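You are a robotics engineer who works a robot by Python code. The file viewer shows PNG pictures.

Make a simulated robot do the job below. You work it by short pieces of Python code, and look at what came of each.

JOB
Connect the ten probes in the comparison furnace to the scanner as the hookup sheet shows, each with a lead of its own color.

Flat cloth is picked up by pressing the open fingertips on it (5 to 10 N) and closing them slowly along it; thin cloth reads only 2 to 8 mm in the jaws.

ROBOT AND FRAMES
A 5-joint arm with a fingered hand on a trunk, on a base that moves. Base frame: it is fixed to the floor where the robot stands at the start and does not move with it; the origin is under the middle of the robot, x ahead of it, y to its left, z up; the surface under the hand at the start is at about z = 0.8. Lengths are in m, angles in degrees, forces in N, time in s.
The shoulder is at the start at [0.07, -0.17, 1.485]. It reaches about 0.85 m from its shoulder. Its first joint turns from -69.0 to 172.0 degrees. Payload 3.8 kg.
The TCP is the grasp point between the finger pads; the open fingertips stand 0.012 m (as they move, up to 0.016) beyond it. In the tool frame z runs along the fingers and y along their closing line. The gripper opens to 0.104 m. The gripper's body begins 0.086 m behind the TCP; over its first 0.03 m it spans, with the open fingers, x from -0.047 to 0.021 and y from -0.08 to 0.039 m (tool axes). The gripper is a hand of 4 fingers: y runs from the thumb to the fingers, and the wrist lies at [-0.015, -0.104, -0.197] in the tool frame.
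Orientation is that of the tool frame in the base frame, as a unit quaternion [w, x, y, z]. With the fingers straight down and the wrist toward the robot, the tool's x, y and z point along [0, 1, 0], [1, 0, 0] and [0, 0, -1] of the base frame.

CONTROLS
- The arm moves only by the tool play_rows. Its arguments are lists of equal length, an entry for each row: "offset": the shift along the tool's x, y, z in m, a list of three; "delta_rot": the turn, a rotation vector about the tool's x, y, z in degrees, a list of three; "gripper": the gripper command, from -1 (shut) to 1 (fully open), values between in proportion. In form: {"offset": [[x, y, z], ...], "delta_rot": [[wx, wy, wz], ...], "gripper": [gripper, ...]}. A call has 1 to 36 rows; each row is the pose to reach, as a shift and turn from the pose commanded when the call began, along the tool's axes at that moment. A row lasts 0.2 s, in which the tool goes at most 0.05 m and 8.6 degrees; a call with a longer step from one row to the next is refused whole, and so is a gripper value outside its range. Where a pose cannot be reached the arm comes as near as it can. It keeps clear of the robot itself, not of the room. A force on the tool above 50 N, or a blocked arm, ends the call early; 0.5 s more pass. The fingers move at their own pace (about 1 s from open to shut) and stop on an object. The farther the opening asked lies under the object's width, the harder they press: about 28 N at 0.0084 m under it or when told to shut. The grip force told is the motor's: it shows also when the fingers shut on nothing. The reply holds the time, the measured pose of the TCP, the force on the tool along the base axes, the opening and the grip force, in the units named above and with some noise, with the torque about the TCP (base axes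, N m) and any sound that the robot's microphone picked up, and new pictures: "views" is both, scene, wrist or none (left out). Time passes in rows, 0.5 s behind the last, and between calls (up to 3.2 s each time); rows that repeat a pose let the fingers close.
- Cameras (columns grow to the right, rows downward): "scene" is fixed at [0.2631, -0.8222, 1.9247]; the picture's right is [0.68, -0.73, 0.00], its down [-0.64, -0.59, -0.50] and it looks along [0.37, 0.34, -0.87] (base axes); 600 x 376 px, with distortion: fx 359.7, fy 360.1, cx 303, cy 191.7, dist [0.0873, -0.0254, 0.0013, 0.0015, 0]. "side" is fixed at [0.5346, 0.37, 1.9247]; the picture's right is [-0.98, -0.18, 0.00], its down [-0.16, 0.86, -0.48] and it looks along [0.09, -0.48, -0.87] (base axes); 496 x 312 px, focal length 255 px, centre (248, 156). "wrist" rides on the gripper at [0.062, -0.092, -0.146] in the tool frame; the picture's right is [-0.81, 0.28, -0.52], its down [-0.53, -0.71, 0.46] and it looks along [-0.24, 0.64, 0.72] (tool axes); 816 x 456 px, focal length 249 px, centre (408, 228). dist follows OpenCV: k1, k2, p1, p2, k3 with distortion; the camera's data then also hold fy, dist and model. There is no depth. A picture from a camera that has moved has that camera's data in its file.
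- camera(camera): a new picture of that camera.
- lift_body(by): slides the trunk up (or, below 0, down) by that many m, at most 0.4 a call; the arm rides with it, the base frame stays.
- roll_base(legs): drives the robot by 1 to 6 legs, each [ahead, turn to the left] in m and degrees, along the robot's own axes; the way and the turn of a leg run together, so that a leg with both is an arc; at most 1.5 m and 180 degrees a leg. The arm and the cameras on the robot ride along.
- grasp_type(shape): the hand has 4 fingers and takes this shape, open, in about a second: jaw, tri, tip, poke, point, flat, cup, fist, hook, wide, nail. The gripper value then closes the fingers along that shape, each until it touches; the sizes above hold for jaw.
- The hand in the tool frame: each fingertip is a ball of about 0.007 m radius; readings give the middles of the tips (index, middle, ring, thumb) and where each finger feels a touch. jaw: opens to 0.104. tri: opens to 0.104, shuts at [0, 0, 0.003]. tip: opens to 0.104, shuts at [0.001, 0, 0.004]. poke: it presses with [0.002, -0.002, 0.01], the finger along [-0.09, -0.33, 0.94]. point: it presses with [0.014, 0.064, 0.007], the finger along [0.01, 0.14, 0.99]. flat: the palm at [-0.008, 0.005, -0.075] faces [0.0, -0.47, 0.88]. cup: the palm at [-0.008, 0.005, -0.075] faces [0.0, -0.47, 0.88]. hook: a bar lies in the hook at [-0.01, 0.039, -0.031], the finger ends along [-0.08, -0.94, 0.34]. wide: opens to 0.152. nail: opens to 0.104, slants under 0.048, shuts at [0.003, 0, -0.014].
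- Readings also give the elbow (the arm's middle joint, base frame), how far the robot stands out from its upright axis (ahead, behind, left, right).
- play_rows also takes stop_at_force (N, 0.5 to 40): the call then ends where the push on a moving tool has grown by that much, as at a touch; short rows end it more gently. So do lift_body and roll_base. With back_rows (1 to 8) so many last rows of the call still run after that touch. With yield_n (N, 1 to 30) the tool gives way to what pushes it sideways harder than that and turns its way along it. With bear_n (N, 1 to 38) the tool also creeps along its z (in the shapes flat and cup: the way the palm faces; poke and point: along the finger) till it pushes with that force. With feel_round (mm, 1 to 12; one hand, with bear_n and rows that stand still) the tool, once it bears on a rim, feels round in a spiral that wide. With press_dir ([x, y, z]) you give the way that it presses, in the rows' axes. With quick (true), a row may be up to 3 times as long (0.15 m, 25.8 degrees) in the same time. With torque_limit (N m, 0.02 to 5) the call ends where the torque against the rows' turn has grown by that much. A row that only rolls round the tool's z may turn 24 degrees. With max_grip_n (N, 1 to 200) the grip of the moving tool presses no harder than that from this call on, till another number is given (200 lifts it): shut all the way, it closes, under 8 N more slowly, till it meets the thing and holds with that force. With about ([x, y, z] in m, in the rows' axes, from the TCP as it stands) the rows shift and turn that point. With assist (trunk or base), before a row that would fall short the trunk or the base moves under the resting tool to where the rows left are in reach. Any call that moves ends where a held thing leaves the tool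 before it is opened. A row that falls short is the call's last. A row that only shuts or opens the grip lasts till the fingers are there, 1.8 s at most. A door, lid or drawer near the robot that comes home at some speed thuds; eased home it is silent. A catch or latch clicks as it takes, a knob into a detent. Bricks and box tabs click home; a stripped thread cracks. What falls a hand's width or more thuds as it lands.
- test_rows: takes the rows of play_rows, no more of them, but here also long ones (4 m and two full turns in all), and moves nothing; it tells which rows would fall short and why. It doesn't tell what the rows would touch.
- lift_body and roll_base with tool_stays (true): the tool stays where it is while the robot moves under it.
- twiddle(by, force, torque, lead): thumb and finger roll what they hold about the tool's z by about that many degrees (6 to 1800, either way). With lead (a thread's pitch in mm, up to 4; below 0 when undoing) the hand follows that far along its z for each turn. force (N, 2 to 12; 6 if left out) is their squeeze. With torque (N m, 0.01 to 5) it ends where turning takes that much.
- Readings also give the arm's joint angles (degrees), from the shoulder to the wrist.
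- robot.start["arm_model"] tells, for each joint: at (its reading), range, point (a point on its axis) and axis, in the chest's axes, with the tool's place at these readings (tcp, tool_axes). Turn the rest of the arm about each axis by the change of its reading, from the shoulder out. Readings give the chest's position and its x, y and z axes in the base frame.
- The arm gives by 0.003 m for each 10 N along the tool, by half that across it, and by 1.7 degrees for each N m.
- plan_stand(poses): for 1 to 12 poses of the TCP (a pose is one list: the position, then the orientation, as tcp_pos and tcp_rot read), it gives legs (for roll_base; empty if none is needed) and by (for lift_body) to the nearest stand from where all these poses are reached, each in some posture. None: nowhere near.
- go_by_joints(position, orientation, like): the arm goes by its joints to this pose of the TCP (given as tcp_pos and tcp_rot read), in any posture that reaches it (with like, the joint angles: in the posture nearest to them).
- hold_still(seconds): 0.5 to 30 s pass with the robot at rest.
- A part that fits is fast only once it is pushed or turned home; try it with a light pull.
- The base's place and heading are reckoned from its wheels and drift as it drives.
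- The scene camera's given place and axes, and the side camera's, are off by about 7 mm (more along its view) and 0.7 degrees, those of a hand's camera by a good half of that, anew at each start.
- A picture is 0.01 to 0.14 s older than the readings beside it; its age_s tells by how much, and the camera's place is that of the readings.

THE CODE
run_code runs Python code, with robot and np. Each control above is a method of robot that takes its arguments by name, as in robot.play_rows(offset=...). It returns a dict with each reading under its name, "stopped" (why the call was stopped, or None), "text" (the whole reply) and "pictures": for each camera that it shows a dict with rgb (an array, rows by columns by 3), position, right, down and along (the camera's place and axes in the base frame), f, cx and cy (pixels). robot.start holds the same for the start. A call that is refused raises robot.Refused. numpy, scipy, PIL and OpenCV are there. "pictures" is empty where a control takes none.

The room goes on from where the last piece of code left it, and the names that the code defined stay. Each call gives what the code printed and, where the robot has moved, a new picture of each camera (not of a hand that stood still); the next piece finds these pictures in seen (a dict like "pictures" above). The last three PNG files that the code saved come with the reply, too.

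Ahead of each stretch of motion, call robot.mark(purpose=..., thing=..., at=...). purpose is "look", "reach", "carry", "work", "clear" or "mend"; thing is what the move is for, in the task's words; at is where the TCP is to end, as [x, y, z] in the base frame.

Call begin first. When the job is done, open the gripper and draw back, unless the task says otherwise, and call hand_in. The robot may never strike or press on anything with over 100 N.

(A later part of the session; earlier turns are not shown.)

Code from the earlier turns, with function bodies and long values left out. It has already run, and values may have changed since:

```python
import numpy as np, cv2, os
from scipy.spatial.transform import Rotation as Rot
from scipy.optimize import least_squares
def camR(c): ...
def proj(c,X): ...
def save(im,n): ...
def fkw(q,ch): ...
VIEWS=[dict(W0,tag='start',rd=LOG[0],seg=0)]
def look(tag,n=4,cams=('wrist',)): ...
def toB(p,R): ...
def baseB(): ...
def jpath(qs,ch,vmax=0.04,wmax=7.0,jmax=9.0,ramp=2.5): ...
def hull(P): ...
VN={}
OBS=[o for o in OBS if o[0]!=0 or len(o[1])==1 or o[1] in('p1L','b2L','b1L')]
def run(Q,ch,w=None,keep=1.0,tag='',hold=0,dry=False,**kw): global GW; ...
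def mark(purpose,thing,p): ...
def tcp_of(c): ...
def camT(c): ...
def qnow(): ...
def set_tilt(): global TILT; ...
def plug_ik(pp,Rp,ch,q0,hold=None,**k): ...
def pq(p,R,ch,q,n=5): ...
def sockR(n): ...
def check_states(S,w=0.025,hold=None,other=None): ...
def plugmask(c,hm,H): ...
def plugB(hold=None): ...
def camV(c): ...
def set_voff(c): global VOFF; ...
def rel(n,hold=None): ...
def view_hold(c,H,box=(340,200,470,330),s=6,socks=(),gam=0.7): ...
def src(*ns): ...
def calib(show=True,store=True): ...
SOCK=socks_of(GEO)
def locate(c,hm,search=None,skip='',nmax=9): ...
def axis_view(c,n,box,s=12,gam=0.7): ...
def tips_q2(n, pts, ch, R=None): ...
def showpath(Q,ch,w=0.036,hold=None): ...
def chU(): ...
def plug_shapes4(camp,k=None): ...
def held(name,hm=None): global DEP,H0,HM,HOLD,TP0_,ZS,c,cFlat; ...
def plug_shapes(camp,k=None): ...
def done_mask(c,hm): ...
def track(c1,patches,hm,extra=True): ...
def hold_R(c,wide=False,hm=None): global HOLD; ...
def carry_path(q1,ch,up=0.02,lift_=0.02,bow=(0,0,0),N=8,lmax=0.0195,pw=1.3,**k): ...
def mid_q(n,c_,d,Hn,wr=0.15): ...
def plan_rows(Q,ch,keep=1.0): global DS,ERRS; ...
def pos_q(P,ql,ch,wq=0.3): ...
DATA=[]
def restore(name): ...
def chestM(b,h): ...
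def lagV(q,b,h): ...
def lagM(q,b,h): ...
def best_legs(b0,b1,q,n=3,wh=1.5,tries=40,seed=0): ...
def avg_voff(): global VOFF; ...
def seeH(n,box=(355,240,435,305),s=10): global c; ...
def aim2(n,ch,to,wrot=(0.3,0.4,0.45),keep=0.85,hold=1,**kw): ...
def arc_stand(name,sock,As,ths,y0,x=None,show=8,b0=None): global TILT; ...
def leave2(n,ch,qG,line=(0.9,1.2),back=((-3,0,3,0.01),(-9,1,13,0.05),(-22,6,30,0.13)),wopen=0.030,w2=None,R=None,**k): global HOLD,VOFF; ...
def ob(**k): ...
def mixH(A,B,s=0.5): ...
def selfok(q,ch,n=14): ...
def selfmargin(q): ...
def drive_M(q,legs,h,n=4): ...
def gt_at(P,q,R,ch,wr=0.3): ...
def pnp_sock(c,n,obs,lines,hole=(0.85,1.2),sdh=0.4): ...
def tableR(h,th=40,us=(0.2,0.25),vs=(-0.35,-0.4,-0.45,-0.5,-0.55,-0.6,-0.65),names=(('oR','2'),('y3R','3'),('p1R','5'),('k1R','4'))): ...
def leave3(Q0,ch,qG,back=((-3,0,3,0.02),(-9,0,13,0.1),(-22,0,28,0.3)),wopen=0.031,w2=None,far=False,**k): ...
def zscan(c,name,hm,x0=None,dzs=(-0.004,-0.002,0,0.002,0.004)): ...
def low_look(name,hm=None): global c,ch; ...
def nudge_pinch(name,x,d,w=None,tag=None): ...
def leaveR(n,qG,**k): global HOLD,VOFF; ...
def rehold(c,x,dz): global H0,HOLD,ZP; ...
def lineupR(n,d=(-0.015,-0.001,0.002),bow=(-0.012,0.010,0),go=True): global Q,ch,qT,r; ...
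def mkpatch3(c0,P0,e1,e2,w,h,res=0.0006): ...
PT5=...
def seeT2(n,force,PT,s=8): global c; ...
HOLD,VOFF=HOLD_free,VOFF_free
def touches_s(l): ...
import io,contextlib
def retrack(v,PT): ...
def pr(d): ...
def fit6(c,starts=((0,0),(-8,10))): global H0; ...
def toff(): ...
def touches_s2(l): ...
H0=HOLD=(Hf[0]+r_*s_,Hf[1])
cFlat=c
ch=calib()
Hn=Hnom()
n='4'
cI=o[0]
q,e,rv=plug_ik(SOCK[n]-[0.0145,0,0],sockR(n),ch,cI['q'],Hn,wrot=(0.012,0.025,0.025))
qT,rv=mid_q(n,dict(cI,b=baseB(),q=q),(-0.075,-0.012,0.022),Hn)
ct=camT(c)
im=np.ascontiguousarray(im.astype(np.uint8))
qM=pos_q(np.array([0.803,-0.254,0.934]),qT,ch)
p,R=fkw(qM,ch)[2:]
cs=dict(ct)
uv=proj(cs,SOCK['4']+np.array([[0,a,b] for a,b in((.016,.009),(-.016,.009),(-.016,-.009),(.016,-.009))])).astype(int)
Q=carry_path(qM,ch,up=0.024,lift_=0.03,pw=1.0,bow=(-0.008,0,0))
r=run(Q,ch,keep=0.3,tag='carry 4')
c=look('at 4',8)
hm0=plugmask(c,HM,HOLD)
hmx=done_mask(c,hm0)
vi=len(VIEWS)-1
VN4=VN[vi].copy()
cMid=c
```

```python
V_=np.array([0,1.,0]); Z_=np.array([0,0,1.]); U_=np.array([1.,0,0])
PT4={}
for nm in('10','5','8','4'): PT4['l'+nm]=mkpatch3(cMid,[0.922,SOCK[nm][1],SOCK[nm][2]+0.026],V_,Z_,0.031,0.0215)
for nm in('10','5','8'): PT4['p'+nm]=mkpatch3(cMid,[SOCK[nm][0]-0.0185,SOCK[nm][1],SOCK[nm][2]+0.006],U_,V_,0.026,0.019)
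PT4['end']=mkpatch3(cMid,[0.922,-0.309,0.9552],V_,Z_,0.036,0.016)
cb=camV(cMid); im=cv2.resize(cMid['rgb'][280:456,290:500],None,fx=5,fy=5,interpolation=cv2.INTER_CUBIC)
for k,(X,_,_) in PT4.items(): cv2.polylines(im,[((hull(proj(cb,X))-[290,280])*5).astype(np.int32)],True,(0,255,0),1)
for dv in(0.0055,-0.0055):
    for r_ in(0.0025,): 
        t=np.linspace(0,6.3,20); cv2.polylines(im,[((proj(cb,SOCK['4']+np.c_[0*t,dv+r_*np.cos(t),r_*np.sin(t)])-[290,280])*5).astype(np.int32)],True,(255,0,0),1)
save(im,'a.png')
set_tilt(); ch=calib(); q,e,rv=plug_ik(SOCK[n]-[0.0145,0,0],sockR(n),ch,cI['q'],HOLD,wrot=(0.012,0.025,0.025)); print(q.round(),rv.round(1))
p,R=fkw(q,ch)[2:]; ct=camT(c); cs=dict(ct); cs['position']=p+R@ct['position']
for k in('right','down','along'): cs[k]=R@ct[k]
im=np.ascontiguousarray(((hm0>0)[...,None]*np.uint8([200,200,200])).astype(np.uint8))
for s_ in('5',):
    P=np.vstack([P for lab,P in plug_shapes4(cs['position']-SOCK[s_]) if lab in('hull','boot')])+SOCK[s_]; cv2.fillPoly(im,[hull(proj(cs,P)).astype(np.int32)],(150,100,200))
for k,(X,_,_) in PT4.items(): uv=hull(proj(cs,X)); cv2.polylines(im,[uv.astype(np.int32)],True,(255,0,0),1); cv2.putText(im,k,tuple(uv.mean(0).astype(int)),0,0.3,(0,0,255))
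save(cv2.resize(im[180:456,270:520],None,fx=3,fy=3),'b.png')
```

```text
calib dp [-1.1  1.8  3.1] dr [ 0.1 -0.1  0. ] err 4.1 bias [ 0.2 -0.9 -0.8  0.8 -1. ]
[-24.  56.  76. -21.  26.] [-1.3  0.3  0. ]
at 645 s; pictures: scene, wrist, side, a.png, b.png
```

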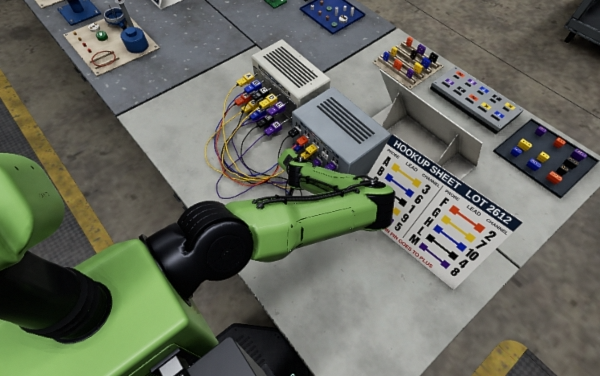

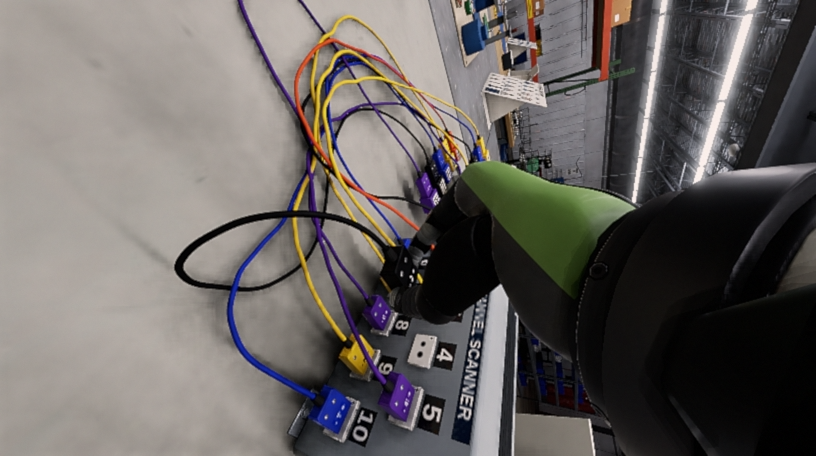

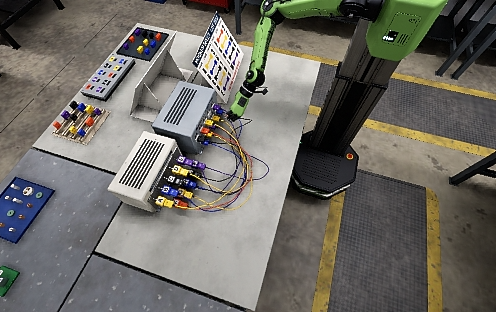

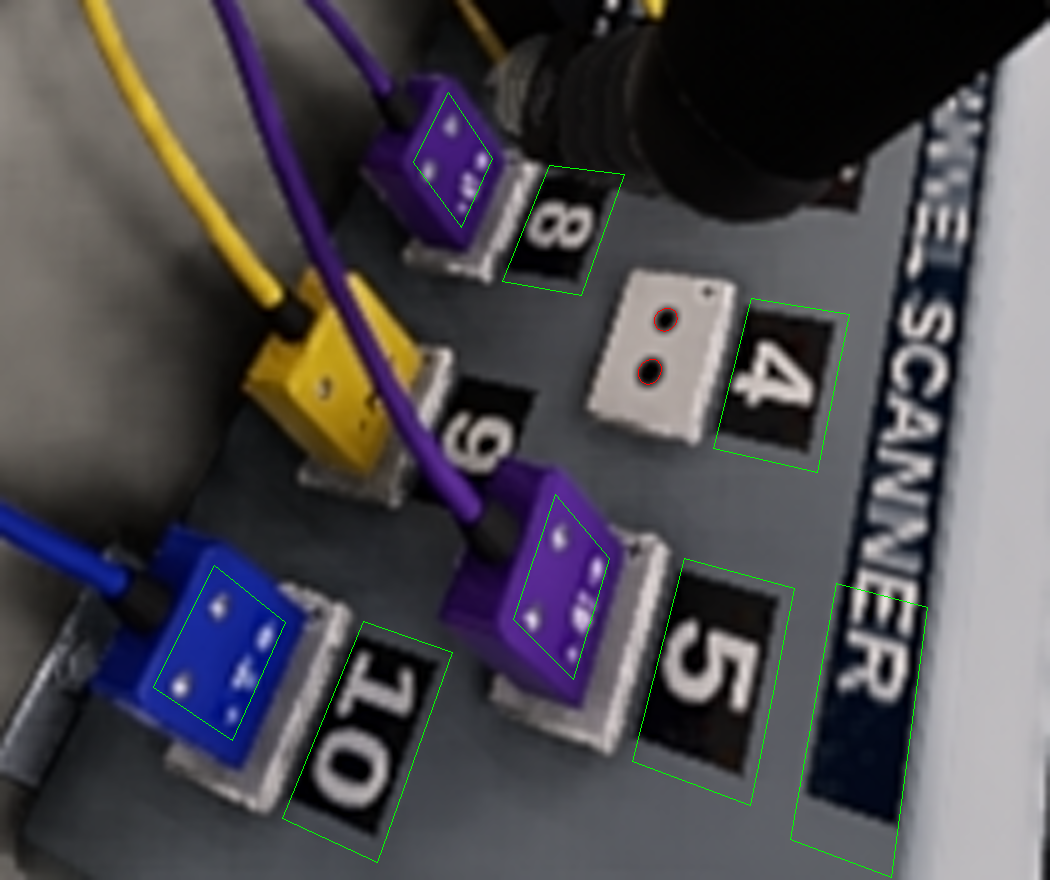

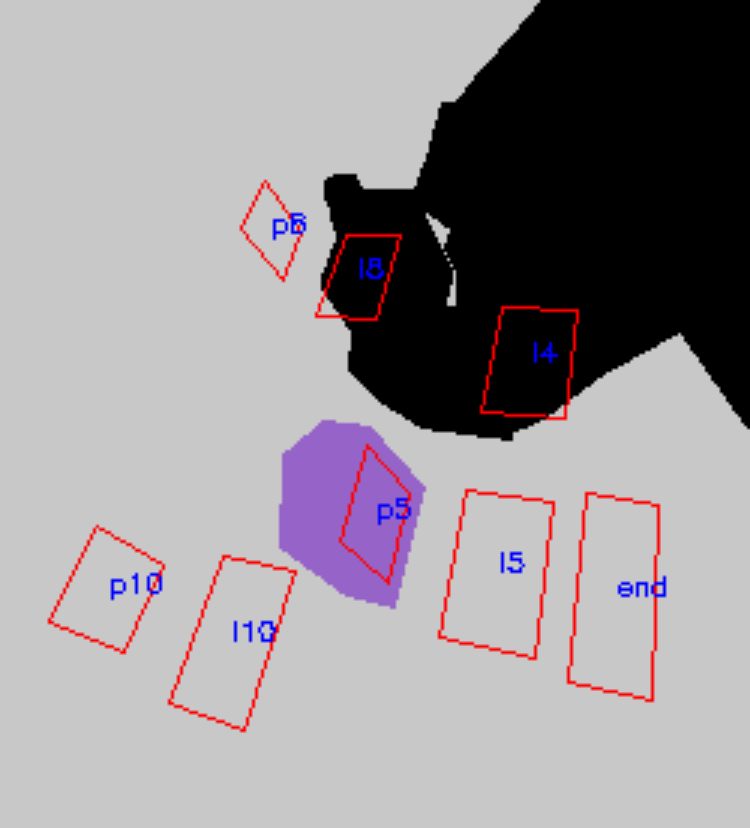

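```python
lineupR('4',d=(-0.012,0,0.0008),bow=(0.0,0.002,0))
for qq in Q: 
    p,R=fkw(qq,ch)[2:]; print(((p+VOFF+R@(HOLD[0]+HOLD[1]@[0.0145,0,0])-SOCK['4'])*1000).round(1),check_states([(qq,ch)],0.02,HOLD))
for u_ in(0,8,14.5,16.5):
    qq=tips_q2('4',[(u_,0,0)],ch,R=sockR('4'))[0]; print(u_,qq.round(),check_states([(qq,ch)],0.02),check_states([(qq,ch)],0.031))
```

```text
calib dp [-1.1  1.8  3.1] dr [ 0.1 -0.1  0. ] err 4.1 bias [ 0.2 -0.9 -0.8  0.8 -1. ]
[-24.  56.  76. -21.  26.] [-1.3  0.3  0. ]
[[0.82, -0.25, 0.93], [0.86, -0.26, 0.93], [0.88, -0.26, 0.91]]
[[-33.0, 62.0, 93.0, -29.0, 30.0], [-26.0, 57.0, 80.0, -25.0, 26.0]]
7 rows gear 0.001 plug 3 bench 0.097 arm 0.20 max gap 0.001
dry ok 7 (np.float64(0.023035631120804635), np.float64(2.6301437188822683))
[4, 4, 3, 3, 3, 3, 2]
[ 0.838 -0.255  0.932] gear 0.026 plug 3 bench 0.120 arm 0.23
[ 0.861 -0.256  0.932] gear 0.017 plug 3 bench 0.120 arm 0.22
[ 0.876 -0.257  0.925] gear 0.004 scanner bench 0.114 arm 0.21
[ 0.877 -0.258  0.914] gear 0.003 scanner bench 0.102 arm 0.20
[ 0.876 -0.257  0.908] gear 0.001 plug 3 bench 0.097 arm 0.20
[-78.3   5.6  23.6] gear 0.040 plug 3 bench 0.120 arm 0.24
[-66.8   6.   23.9] gear 0.033 plug 3 bench 0.120 arm 0.24
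[-49.5   5.7  24.4] gear 0.026 plug 3 bench 0.120 arm 0.23
[-26.5   3.8  25.5] gear 0.017 plug 3 bench 0.120 arm 0.22
[-12.3   1.4  19.1] gear 0.004 scanner bench 0.114 arm 0.21
[-11.3   0.3   6.9] gear 0.003 scanner bench 0.102 arm 0.20
[-12.    0.    0.8] gear 0.001 plug 3 bench 0.097 arm 0.20
0 [-24.  56.  76. -21.  26.] gear 0.001 plug 3 bench 0.097 arm 0.19 gear -0.003 plug 3 bench 0.097 arm 0.19
8 [-23.  56.  74. -19.  26.] gear 0.001 plug 3 bench 0.097 arm 0.19 gear -0.002 plug 3 bench 0.097 arm 0.19
14.5 [-23.  56.  73. -18.  26.] gear -0.004 scanner bench 0.097 arm 0.18 gear -0.004 scanner bench 0.097 arm 0.18
16.5 [-23.  56.  72. -17.  26.] gear -0.006 scanner bench 0.097 arm 0.18 gear -0.006 scanner bench 0.097 arm 0.18
at 645 s; pictures: scene, wrist, side
```

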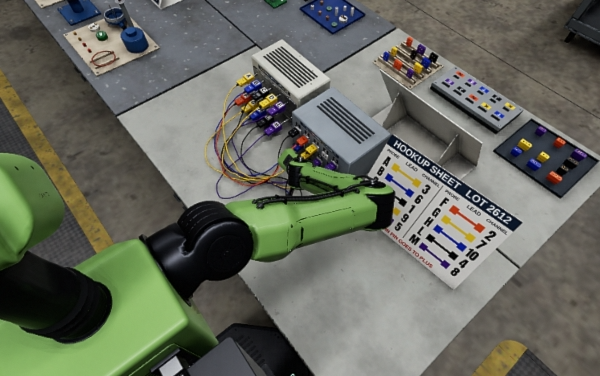

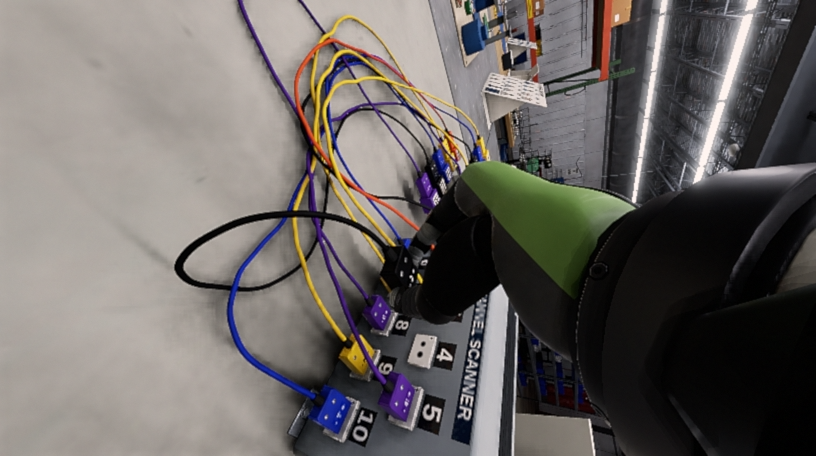

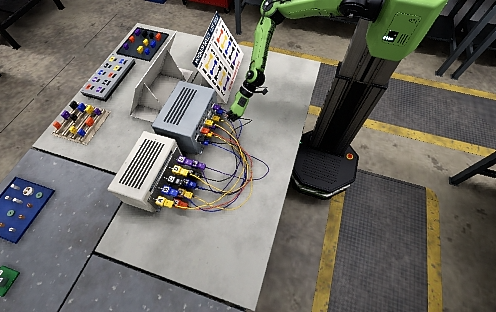

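```python
q0=qnow(); qT=tips_q2('4',[(-11,-1.0,0.5)],ch,R=sockR('4'))[0]
tipf=lambda qq:(lambda p,R:p+VOFF+R@(HOLD[0]+HOLD[1]@[0.0145,0,0]))(*fkw(qq,ch)[2:])
def tip_q(d,ql): return least_squares(lambda y:np.r_[(tipf(y)-SOCK['4']-np.array(d)/1000)*3000,(y-ql)*0.3],ql,x_scale=5).x
qs=[q0]+[tip_q(d,q0+(qT-q0)*s) for d,s in(((-62,3,20),0.3),((-42,0.8,13),0.58),((-25,-0.8,5),0.82),((-16,-1.0,1.5),0.94))]+[qT]
Q=jpath(qs,ch,vmax=0.02,ramp=3)
for qq in Q: print(((tipf(qq)-SOCK['4'])*1000).round(1),check_states([(qq,ch)],0.02,HOLD))
r=run(Q,ch,keep=0.55,hold=1,tag='line up 4'); print(r['fingertips'],toff()*1000)
def see4(s=8):
    global c
    c=look('at 4',8); hm0=plugmask(c,HM,HOLD); VN[len(VIEWS)-1]=np.zeros(6)
    track(c,PT4,hm0,extra=False); track(c,PT4,hm0,extra=False); hold_R(c,wide=True); set_voff(c); tp,rv=rel('4'); u=proj(camT(c),HOLD[0]).astype(int)
    save(axis_view(c,'4',(u[0]-50,u[1]-55,u[0]+45,u[1]+50),s),'a.png'); return tp
see4()
```

```text
[-79.2   4.7  22.5] gear 0.041 plug 3 bench 0.119 arm 0.24
[-69.6   3.8  21.3] gear 0.035 plug 3 bench 0.117 arm 0.24
[-55.5   2.3  18.3] gear 0.030 plug 3 bench 0.114 arm 0.23
[-37.7   0.3  11.1] gear 0.020 plug 5 bench 0.107 arm 0.22
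[-24.7  -0.8   4.8] gear 0.012 plug 3 bench 0.101 arm 0.21
[-15.7  -1.    1.4] gear 0.004 plug 3 bench 0.097 arm 0.20
[-11.   -1.    0.5] gear 0.002 plug 3 bench 0.096 arm 0.20
[line up 4] 8 rows; miss mm [-0.5 -0.3  0.6] deg [0.   0.03 0.2 ]
tcpB [ 0.8765 -0.2588  0.9085] q [-25.5  56.8  80.  -24.4  27. ] F [-0.1138  0.084  -0.5   ] w 0.0196 ff 12.5 base [ 0.244 -0.593 88.37 ] tilt [ 0.03 -0.  ] stop None
['touch: [[-0.0001, 0.0121, 0.0036], -, -, [-0.001, -0.0139, 0.0028]]']
[[-0.0006, 0.0163, 0.0035], [-0.0081, -0.0016, -0.0594], [-0.0251, -0.0049, -0.065], [-0.0013, -0.019, 0.0033]] [0.3125 0.1    0.1375]
l10 shift [ 1.12 -0.81] rms 0.026 sd [0.02 0.01]
l5 shift [ 0.66 -0.62] rms 0.029 sd [0.02 0.02]
l8 hidden
l4 hidden
p10 shift [ 1.23 -0.68] rms 0.027 sd [0.02 0.02]
p5 shift [ 0.89 -0.62] rms 0.031 sd [0.02 0.03]
p8 shift [ 0.87 -0.18] rms 0.024 sd [0.02 0.03]
end shift [ 0.47 -0.68] rms 0.027 sd [0.01 0.02]
view [-0.8 -0.4 -0.  -0.8  0.7 -0.4] {'l10': 0.1, 'l5': 0.03, 'p10': 0.06, 'p5': 0.03, 'p8': 0.08, 'end': 0.08}
l10 shift [ 0.08 -0.03] rms 0.025 sd [0.02 0.01]
l5 shift [-0.02  0.01] rms 0.029 sd [0.02 0.02]
l8 hidden
l4 hidden
p10 shift [0.   0.06] rms 0.027 sd [0.02 0.02]
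p5 shift [ 0.04 -0.01] rms 0.03 sd [0.02 0.03]
p8 shift [ 0.08 -0.03] rms 0.024 sd [0.02 0.03]
end shift [-0.06 -0.03] rms 0.027 sd [0.01 0.02]
view [-0.8 -0.4 -0.  -0.7  0.7 -0.4] {'l10': 0.07, 'l5': 0.04, 'p10': 0.06, 'p5': 0.02, 'p8': 0.09, 'end': 0.07}
touch mid moved in plug [-0.22  0.08 -0.01] turn from flat [-0.1 -0.8 -1.3] rms 0.046 tips moved [-0.18 -0.41 -1.29] touch line [-1.   0.7]
pin tips from 4: mm [-12.36  -2.29  -0.6 ] roll,pitch,yaw [-1.1  1.7 -1.6]
at 648 s; pictures: scene, wrist, side, a.png
```

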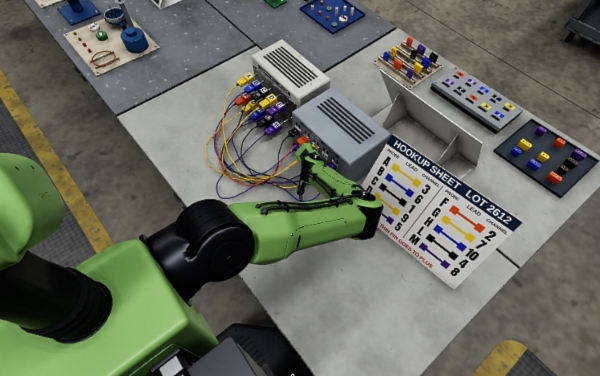

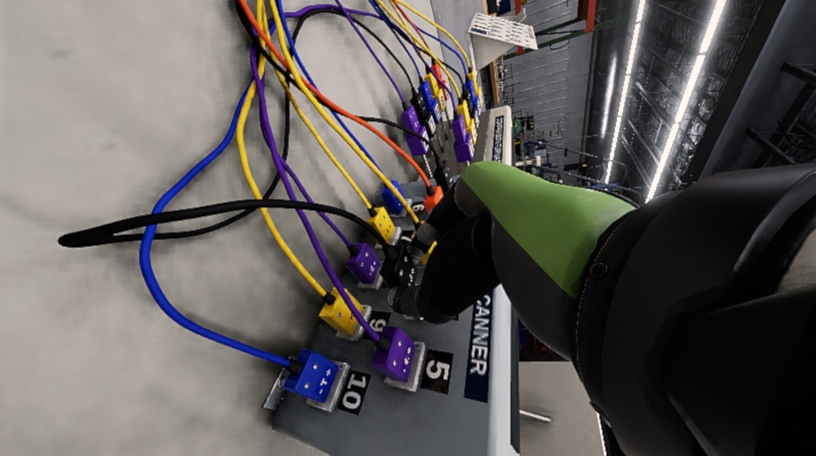

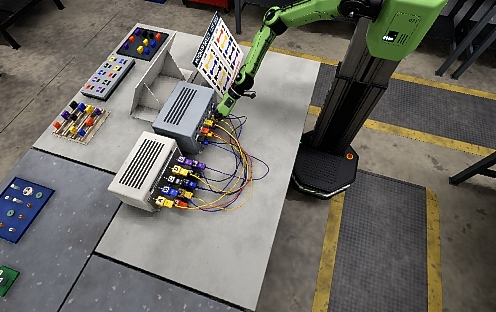

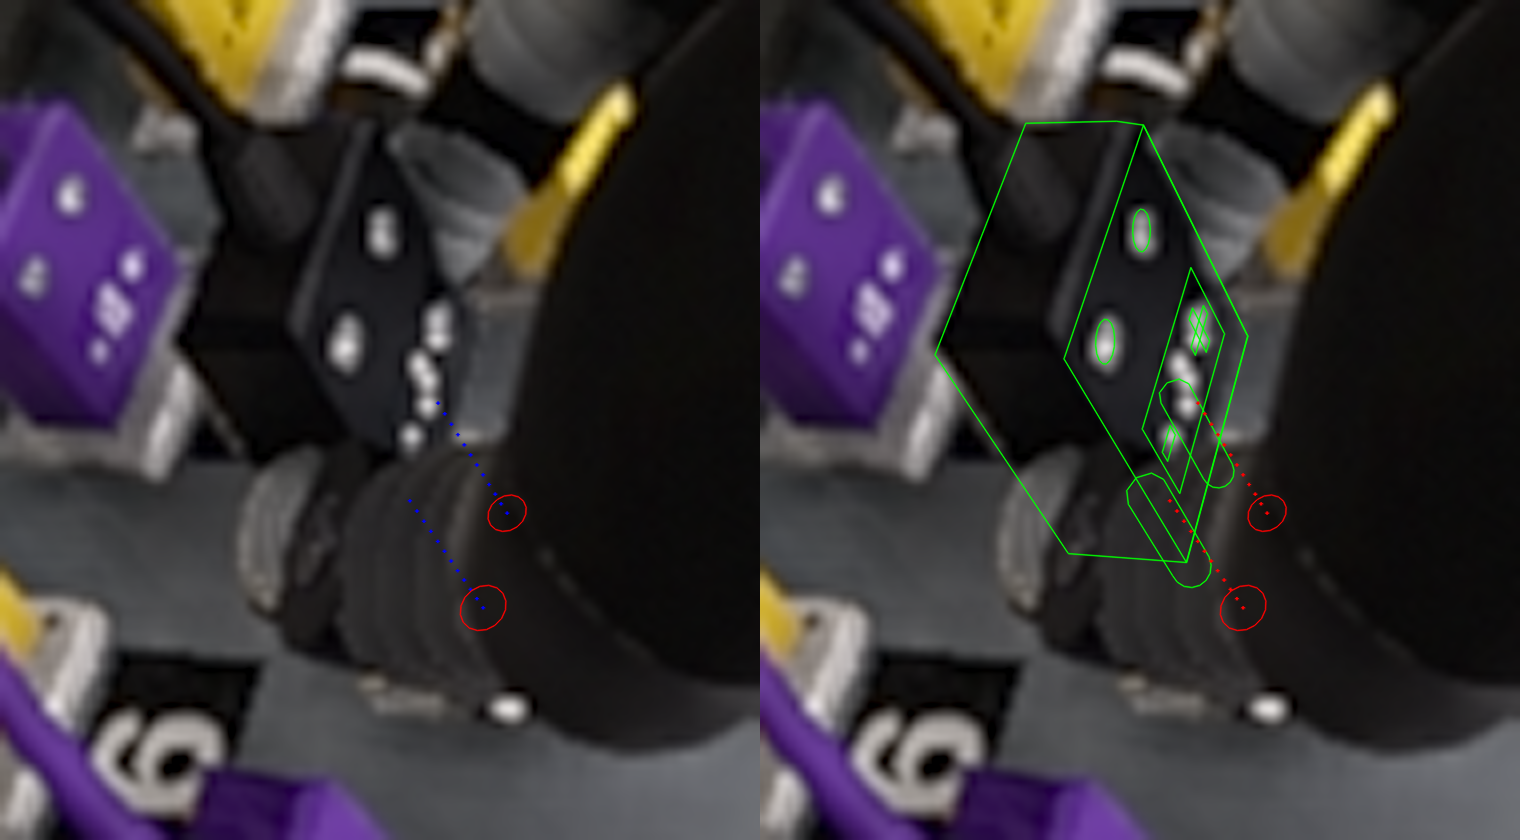

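```python
ch=calib(); mark('work','black lead plug into scanner channel 4',fkw(tips_q2('4',[(15,0,0)],ch,R=sockR('4'))[0],ch)[2])
qs=[qnow()]+tips_q2('4',[(-6.5,-0.6,-0.3),(-2.6,-0.2,-0.2)],ch,R=sockR('4'))
Q=jpath(qs,ch,vmax=0.006,wmax=3,jmax=4,ramp=2.0)
r=run(Q,ch,keep=1.0,hold=1,tag='line up 4'); print(r['fingertips'],toff()*1000)
see4(); calib(store=False)
```

```text
calib dp [-0.4  1.   1.1] dr [ 0.1 -0.1 -0.2] err 2.4 bias [-0.  -0.4 -0.5  0.8 -0.5]
[line up 4] 5 rows; miss mm [0.1 1.4 1.6] deg [-0.14 -0.15 -0.36]
tcpB [ 0.8862 -0.2561  0.9098] q [-24.2  56.4  77.4 -22.3  24.1] F [-0.2479  0.9739 -0.5   ] w 0.0196 ff 12.8 base [ 0.244 -0.593 88.37 ] tilt [ 0.03 -0.  ] stop None
['touch: [[0.0003, 0.0118, 0.0039], -, -, [-0.0013, -0.0137, 0.003]]']
[[-0.0006, 0.0163, 0.0035], [-0.0081, -0.0016, -0.0594], [-0.0251, -0.0049, -0.065], [-0.0013, -0.019, 0.0033]] [0.34 0.16 0.12]
l10 shift [ 3.13 -1.36] rms 0.024 sd [0.01 0.01]
l5 shift [ 3.24 -1.45] rms 0.026 sd [0.02 0.02]
l8 hidden
l4 hidden
p10 shift [ 3.2 -1.3] rms 0.034 sd [0.03 0.03]
p5 shift [-2.14  2.01] rms 0.069 sd [0.07 0.11]
p8 shift [ 2.37 -0.99] rms 0.021 sd [0.02 0.03]
end shift [ 3.31 -1.64] rms 0.025 sd [0.01 0.03]
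view [-0.1 -0.7 -1.3 -0.6  3.  -2.5] {'l10': 0.09, 'l5': 0.23, 'p10': 0.04, 'p5': 6.21, 'p8': 0.16, 'end': 0.24}
l10 shift [ 0.06 -0.05] rms 0.023 sd [0.01 0.01]
l5 shift [ 0.21 -0.11] rms 0.027 sd [0.02 0.02]
l8 hidden
l4 hidden
p10 shift [ 0.05 -0.03] rms 0.034 sd [0.03 0.03]
p5 shift [ 0.41 -0.26] rms 0.028 sd [0.02 0.03]
p8 shift [ 0.16 -0.07] rms 0.02 sd [0.02 0.03]
end shift [ 0.22 -0.23] rms 0.024 sd [0.01 0.03]
view [-0.2 -1.2 -1.8  0.2  1.2 -0.7] {'l10': 0.04, 'l5': 0.03, 'p10': 0.1, 'p5': 0.16, 'p8': 0.07, 'end': 0.07}
touch mid moved in plug [-0.18  0.06 -0.03] turn from flat [-0.1 -0.3 -0.2] rms 0.047 tips moved [-0.09  0.59 -0.2 ] touch line [0.1 0.6]
pin tips from 4: mm [-1.95  0.92 -0.49] roll,pitch,yaw [-1.5  0.6  0.8]
calib dp [-0.1  0.1 -0.4] dr [0.2 0.1 0.2] err 1.2 bias [ 0.2 -0.3 -0.1 -0.1 -0.6]
at 649 s; pictures: scene, wrist, side, a.png
```

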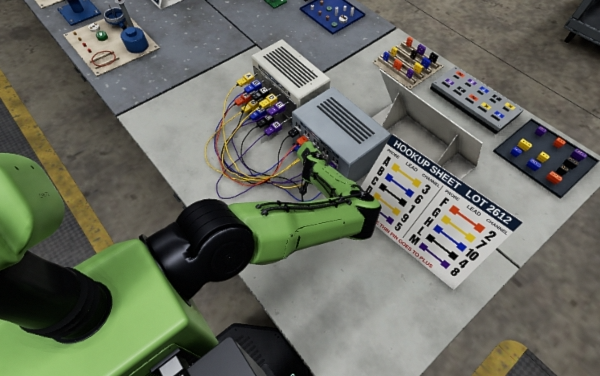

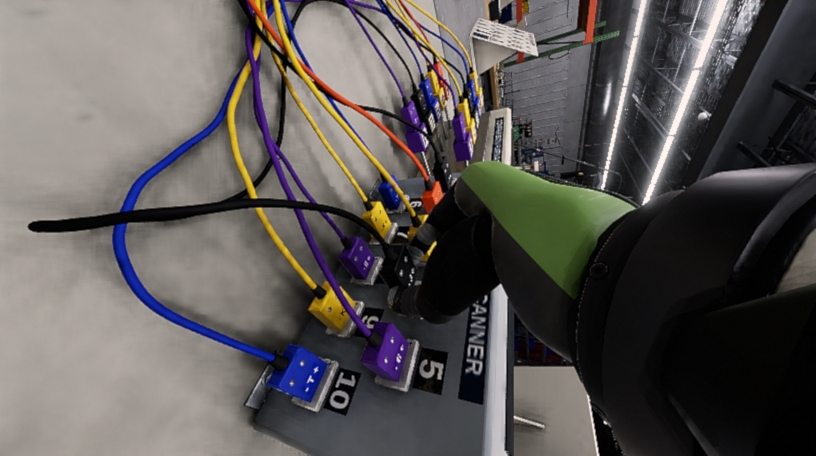

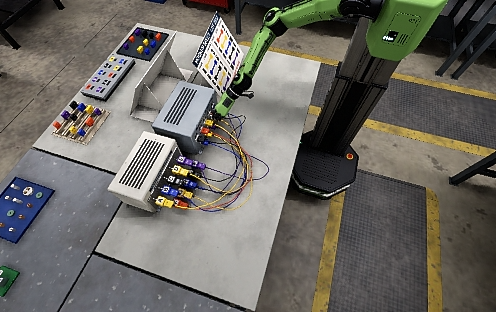

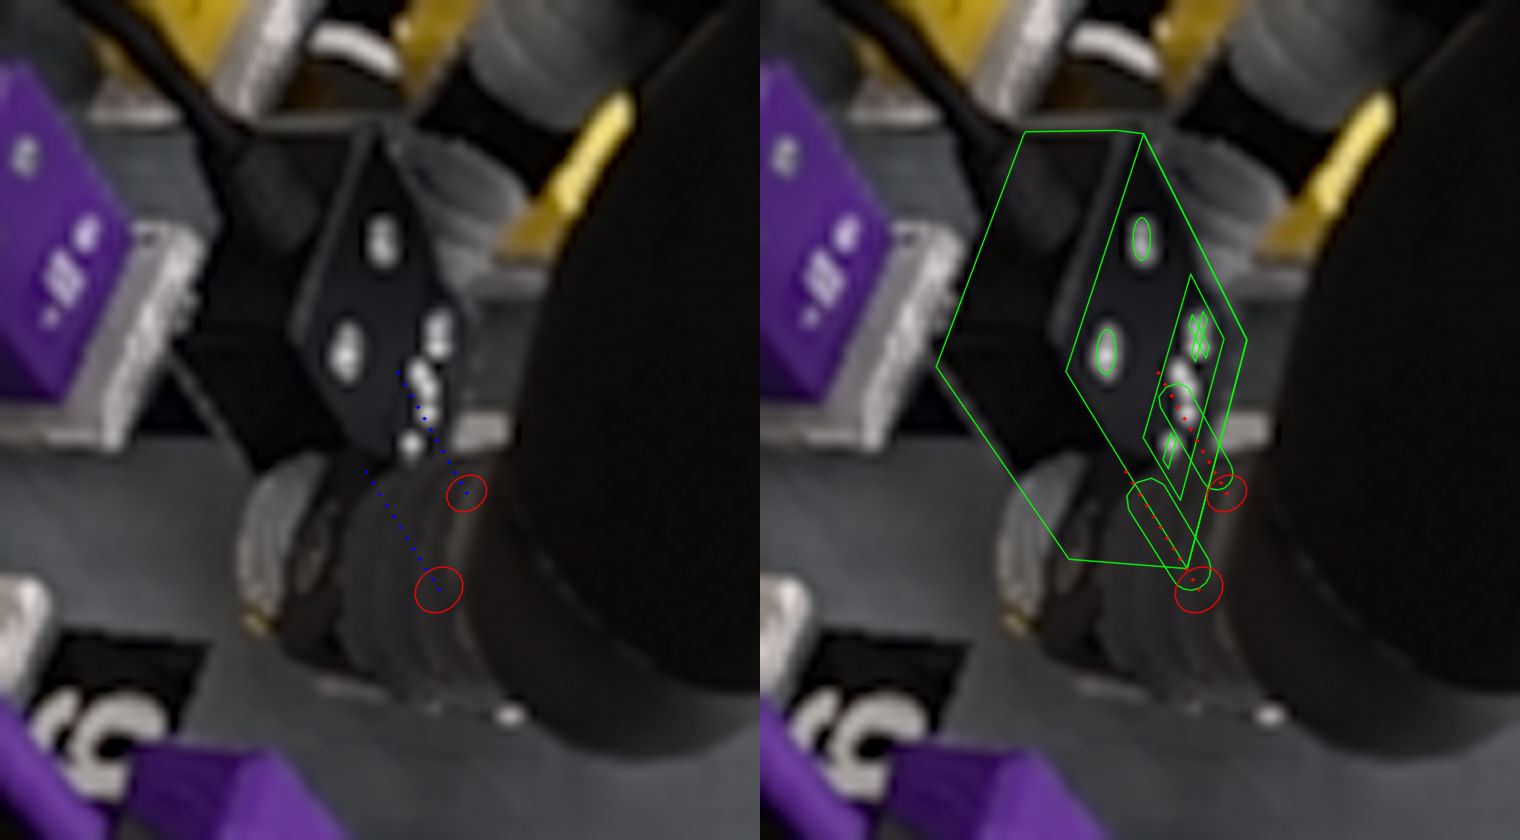

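```python
V4=[cFlat]+[v for v in VIEWS if v['tag']=='at 4'][-3:]
def cents(v,H):
    ct=camT(v); g=v['rgb'].astype(float).mean(2); out=[]
    shp_=[P for lab,P in plug_shapes(H[1].T@(ct['position']-H[0])) if lab.startswith('scr')]
    pts=[P.mean(0) for P in shp_]+[np.array([-0.0075,0.0075,0.006]),np.array([-0.0075,0,0.006]),np.array([-0.0075,-0.0075,0.006])]
    return pts
print([(lab,P.mean(0).round(4)) for lab,P in plug_shapes(HOLD[1].T@(camT(c)['position']-HOLD[0]))])
im=np.hstack([cv2.resize(v['rgb'][243:292,378:422],None,fx=9,fy=9,interpolation=cv2.INTER_CUBIC) for v in V4]); save(im,'a.png')
import scipy.ndimage as ndi
for v in V4:
    g=v['rgb'].astype(float).mean(2); row=[]
    for (x0,y0,rx,ry) in((406,260,2.6,4),(401.5,273.7,2.8,4.5),(413,271.5,2.3,4),(411.5,278.5,2.6,4.2),(409.7,285.5,2,2.2)):
        cx_,cy_=x0,y0
        for it in range(6):
            Y,X=np.mgrid[250:295,392:420]; w_=np.exp(-(((X+.5-cx_)/rx)**4+((Y+.5-cy_)/ry)**4))*np.clip(g[250:295,392:420]-40,0,None); cx_,cy_=(w_*(X+.5)).sum()/w_.sum(),(w_*(Y+.5)).sum()/w_.sum()
        row.append((round(cx_,2),round(cy_,2)))
    print(np.array(row).tolist())
```

```text
[('ag', array([ 0.0095,  0.0056, -0.    ])), ('ag1', array([0.0071, 0.0059, 0.0004])), ('ag2', array([ 0.0071,  0.0053, -0.0004])), ('cu', array([ 0.0093, -0.0056,  0.    ])), ('cu1', array([ 0.0069, -0.0052,  0.0004])), ('cu2', array([ 0.0069, -0.006 , -0.0004])), ('hull', array([-0.0223,  0.    ,  0.    ])), ('f2', array([-0.0162,  0.    ,  0.0061])), ('ct', array([-0.0335,  0.    ,  0.0053])), ('f0', array([-0.0346,  0.    ,  0.    ])), ('scr', array([-0.0255,  0.0061,  0.0053])), ('scr', array([-0.0255, -0.0061,  0.0053])), ('lbl', array([-0.0105,  0.0003,  0.0061])), ('gl', array([-0.0106,  0.0058,  0.0061])), ('gl', array([-0.0106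,  0.0058,  0.0061])), ('gl', array([-0.0101, -0.0064,  0.0061])), ('txt', array([-0.0106, -0.0007,  0.0061])), ('boot', array([-0.0401, -0.    ,  0.    ])), ('cord', array([-0.0474, -0.    , -0.    ]))]
[[405.78, 260.07], [401.05, 273.44], [412.46, 272.11], [411.19, 278.65], [408.5, 286.51]]
[[405.64, 260.15], [401.64, 274.05], [413.43, 271.34], [411.85, 278.23], [410.4, 285.24]]
[[405.69, 259.33], [401.26, 273.16], [412.48, 271.85], [411.22, 277.24], [409.51, 284.53]]
[[405.76, 259.51], [401.32, 273.26], [412.45, 271.92], [411.22, 277.29], [409.5, 284.5]]
at 649 s; pictures: a.png
```

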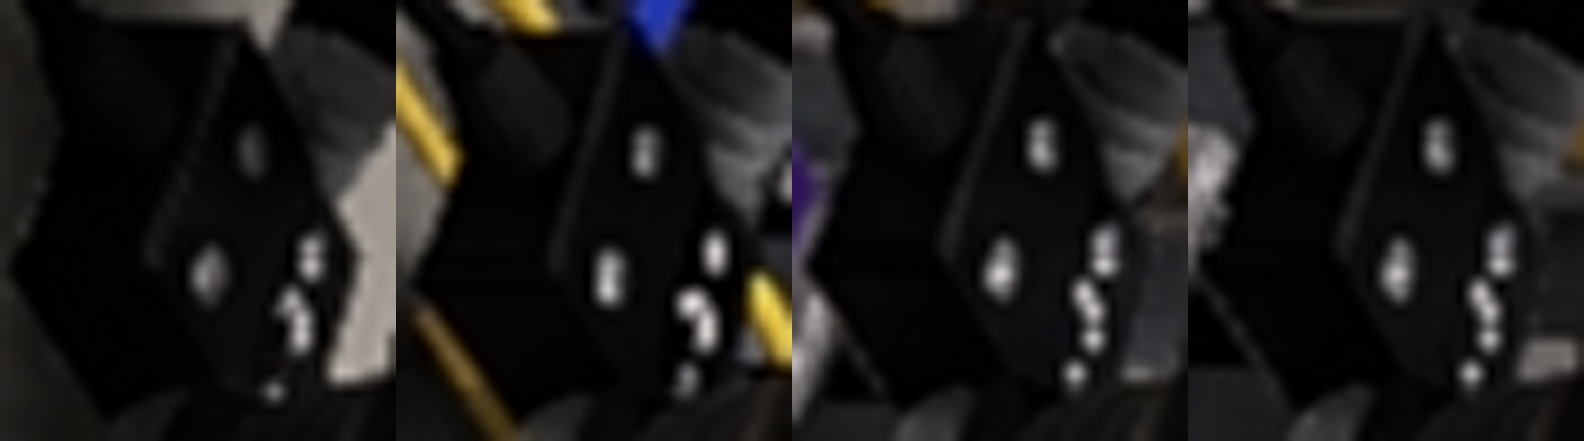

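```python
Hs=[]
for v in V4[-2:]:
    with contextlib.redirect_stdout(io.StringIO()): hold_R(v,wide=True)
    Hs.append(HOLD)
def avgH(Hs): return np.mean([h_[0] for h_ in Hs],0),Rot.from_matrix([h_[1] for h_ in Hs]).mean().as_matrix()
for h_ in Hs: HOLD=h_; set_voff(c); rel('4')
HOLD=avgH(Hs); set_voff(c); tp,_=rel('4')
ch=calib(); Rk=plugB()[1]
Q=tips_q2('4',[tp+[0.2,-0.4,0.2],tp+[0.5,-0.72,0.38]],ch,R=Rk)
r=run(Q,ch,tag='line up 4',hold=1,keep=1.0); print(r['fingertips'],toff()*1000)
see4(); Hs.append(HOLD); HOLD=avgH(Hs); set_voff(c); rel('4')
```

```text
pin tips from 4: mm [-1.82  0.36 -0.29] roll,pitch,yaw [-1.5  0.1 -0.3]
pin tips from 4: mm [-1.95  0.92 -0.49] roll,pitch,yaw [-1.5  0.6  0.8]
pin tips from 4: mm [-1.89  0.64 -0.39] roll,pitch,yaw [-1.5  0.4  0.2]
calib dp [-0.1  0.1 -0.4] dr [0.2 0.1 0.2] err 1.2 bias [ 0.2 -0.3 -0.1 -0.1 -0.6]
[line up 4] 3 rows; miss mm [-0.2  0.6 -0.7] deg [ 0.04 -0.02  0.01]
tcpB [ 0.8865 -0.2562  0.9094] q [-24.1  56.3  77.3 -22.2  24. ] F [ 0.6326  0.4999 -0.8   ] w 0.0196 ff 12.5 base [ 0.244 -0.593 88.37 ] tilt [ 0.03 -0.  ] stop None
['touch: [[-0.0002, 0.0114, 0.0038], -, -, [-0.0012, -0.014, 0.0019]]']
[[-0.0006, 0.0163, 0.0035], [-0.0081, -0.0016, -0.0594], [-0.0251, -0.0049, -0.065], [-0.0013, -0.019, 0.0033]] [0.325  0.1417 0.0083]
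l10 shift [ 3.21 -1.56] rms 0.025 sd [0.01 0.01]
l5 shift [ 3.26 -1.65] rms 0.027 sd [0.02 0.02]
l8 hidden
l4 hidden
p10 shift [ 3.28 -1.48] rms 0.028 sd [0.02 0.03]
p5 shift [-2.94  3.84] rms 0.063 sd [0.08 0.12]
p8 shift [ 2.36 -1.03] rms 0.019 sd [0.02 0.03]
end shift [ 3.19 -1.81] rms 0.029 sd [0.02 0.03]
view [-0.2 -0.8 -1.2 -0.6  3.  -2.7] {'l10': 0.12, 'l5': 0.29, 'p10': 0.04, 'p5': 8.05, 'p8': 0.13, 'end': 0.19}
l10 shift [ 0.09 -0.06] rms 0.025 sd [0.01 0.01]
l5 shift [ 0.27 -0.13] rms 0.028 sd [0.02 0.02]
l8 hidden
l4 hidden
p10 shift [ 0.03 -0.03] rms 0.028 sd [0.02 0.03]
p5 shift [ 0.28 -0.18] rms 0.03 sd [0.02 0.03]
p8 shift [ 0.14 -0.05] rms 0.018 sd [0.02 0.02]
end shift [ 0.19 -0.21] rms 0.028 sd [0.01 0.03]
view [-0.3 -1.2 -1.6  0.2  1.5 -1.1] {'l10': 0.01, 'l5': 0.07, 'p10': 0.09, 'p5': 0.04, 'p8': 0.05, 'end': 0.07}
touch mid moved in plug [-0.44  0.21  0.11] turn from flat [-0.3 -0.1 -0.1] rms 0.043 tips moved [ 0.13  0.12 -0.26] touch line [0.1 0.8]
pin tips from 4: mm [-1.5   0.52 -0.93] roll,pitch,yaw [-1.7  0.9  0.8]
pin tips from 4: mm [-1.58  0.44 -0.75] roll,pitch,yaw [-1.6  0.5  0.4]
at 650 s; pictures: scene, wrist, side, a.png
```

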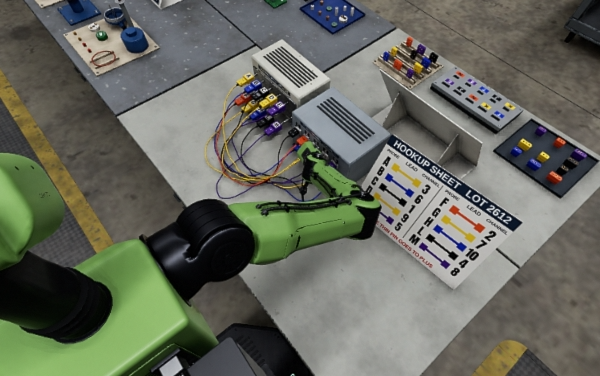

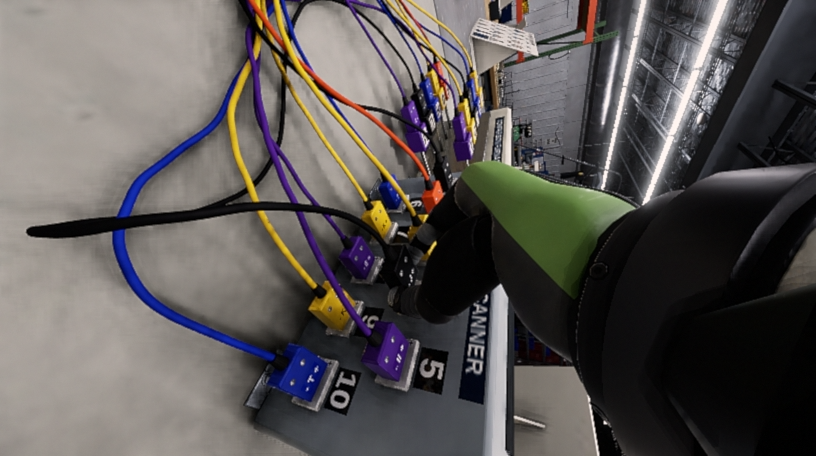

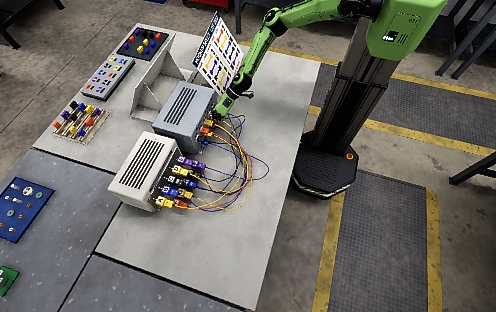

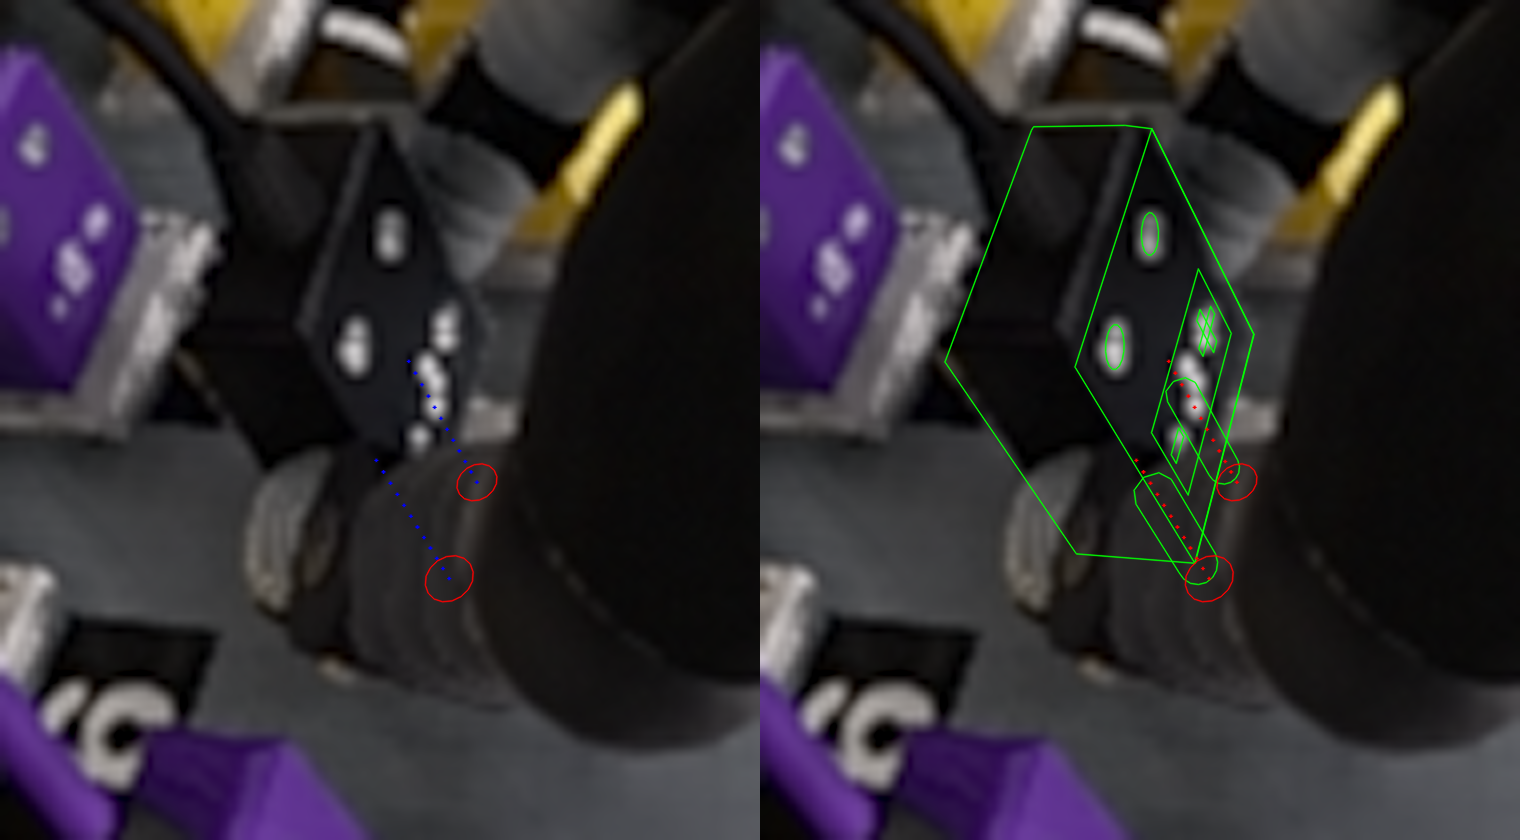

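```python
ch=calib(); tipT=HOLD[0]+HOLD[1]@[0.0145,0,0]
vs=[v for v in VIEWS if v['tag']=='at 4'][-3:]; Dl=DATA[-3:]; E=[]
for v,d in zip(vs,Dl):
    ct=camT(v); cb=camV(v); Rtb=camR(cb).T@camR(ct); pv=cb['position']+Rtb@(tipT-ct['position'])
    p,R=toB(*tcp_of(v)); prd=p+R@tipT; pk=d['cmd'][0]+d['cmd'][1]@tipT
    qc=pq(*d['cmd'],d['cu'],d['q'],8); pc,Rc=fkw(qc,d['cu'])[2:]; pcm=pc+Rc@tipT
    f=lambda x:((x-SOCK['4'])*1000).round(2); E.append((pv-pk)*1000)
    print(v['rd']['clock'],'vision',f(pv),'read',f(prd),'cmd',f(pk),'cmdq',f(pcm),'| vis-cmd',E[-1].round(2),'vis-cmdq',((pv-pcm)*1000).round(2),'q',np.round(d['read'],1),'qc',qc.round(2))
Rk=plugB()[1]
for pts in ([(-1.58,0.44,-0.75),(-0.8,0.0,-0.2),(0.3,0.0,-0.2),(4.4,0,-0.2)],):
    Q=tips_q2('4',pts,ch,R=Rk); off,rot,poses=plan_rows(Q,ch,1.0)
    for d_,(pp,RR) in zip(pts,poses):
        qc=pq(pp,RR,chU(),qnow(),8); pc,Rc=fkw(qc,chU())[2:]
        print(d_,'cmd',((pp+RR@tipT-SOCK['4'])*1000).round(2),'cmdq',((pc+Rc@tipT-SOCK['4'])*1000).round(2),qc.round(2))
```

```text
calib dp [-0.  -0.5  0.3] dr [0.1 0.1 0.2] err 0.5 bias [ 0.5 -0.6 -0.3 -0.  -0.9]
647.7 vision [-12.33  -1.97  -0.8 ] read [-11.62  -1.3   -0.6 ] cmd [-11.32   0.88   0.24] cmdq [-11.18   1.11   0.23] | vis-cmd [-1.01 -2.85 -1.04] vis-cmdq [-1.15 -3.08 -1.04] q [-25.5  56.8  80.  -24.4  27. ] qc [-25.31  56.7   79.7  -24.49  27.01]
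649.1 vision [-1.85  0.67 -0.48] read [-1.78  1.98  1.47] cmd [-1.44  3.02  0.71] cmdq [-1.32  3.19  0.69] | vis-cmd [-0.41 -2.34 -1.19] vis-cmdq [-0.52 -2.52 -1.18] q [-24.2  56.4  77.4 -22.3  24.1] qc [-24.34  56.49  77.31 -22.05  24.41]
649.8 vision [-1.58  0.44 -0.75] read [-1.45  1.85  1.11] cmd [-1.02  2.24  1.07] cmdq [-0.87  2.47  1.05] | vis-cmd [-0.57 -1.8  -1.82] vis-cmdq [-0.72 -2.03 -1.8 ] q [-24.1  56.3  77.3 -22.2  24. ] qc [-24.54  56.67  77.36 -22.01  24.65]
(-1.58, 0.44, -0.75) cmd [-1.01  2.23  1.07] cmdq [-0.86  2.47  1.05] [-24.54  56.67  77.36 -22.01  24.65]
(-0.8, 0.0, -0.2) cmd [-0.23  1.8   1.61] cmdq [-0.07  2.05  1.59] [-24.68  56.84  77.33 -21.91  24.85]
(0.3, 0.0, -0.2) cmd [0.88 1.81 1.61] cmdq [1.03 2.06 1.59] [-24.6   56.84  77.07 -21.65  24.85]
(4.4, 0, -0.2) cmd [5.   1.85 1.6 ] cmdq [5.16 2.08 1.57] [-24.28  56.85  76.07 -20.69  24.8 ]
at 650 s; pictures: scene, wrist, side
```

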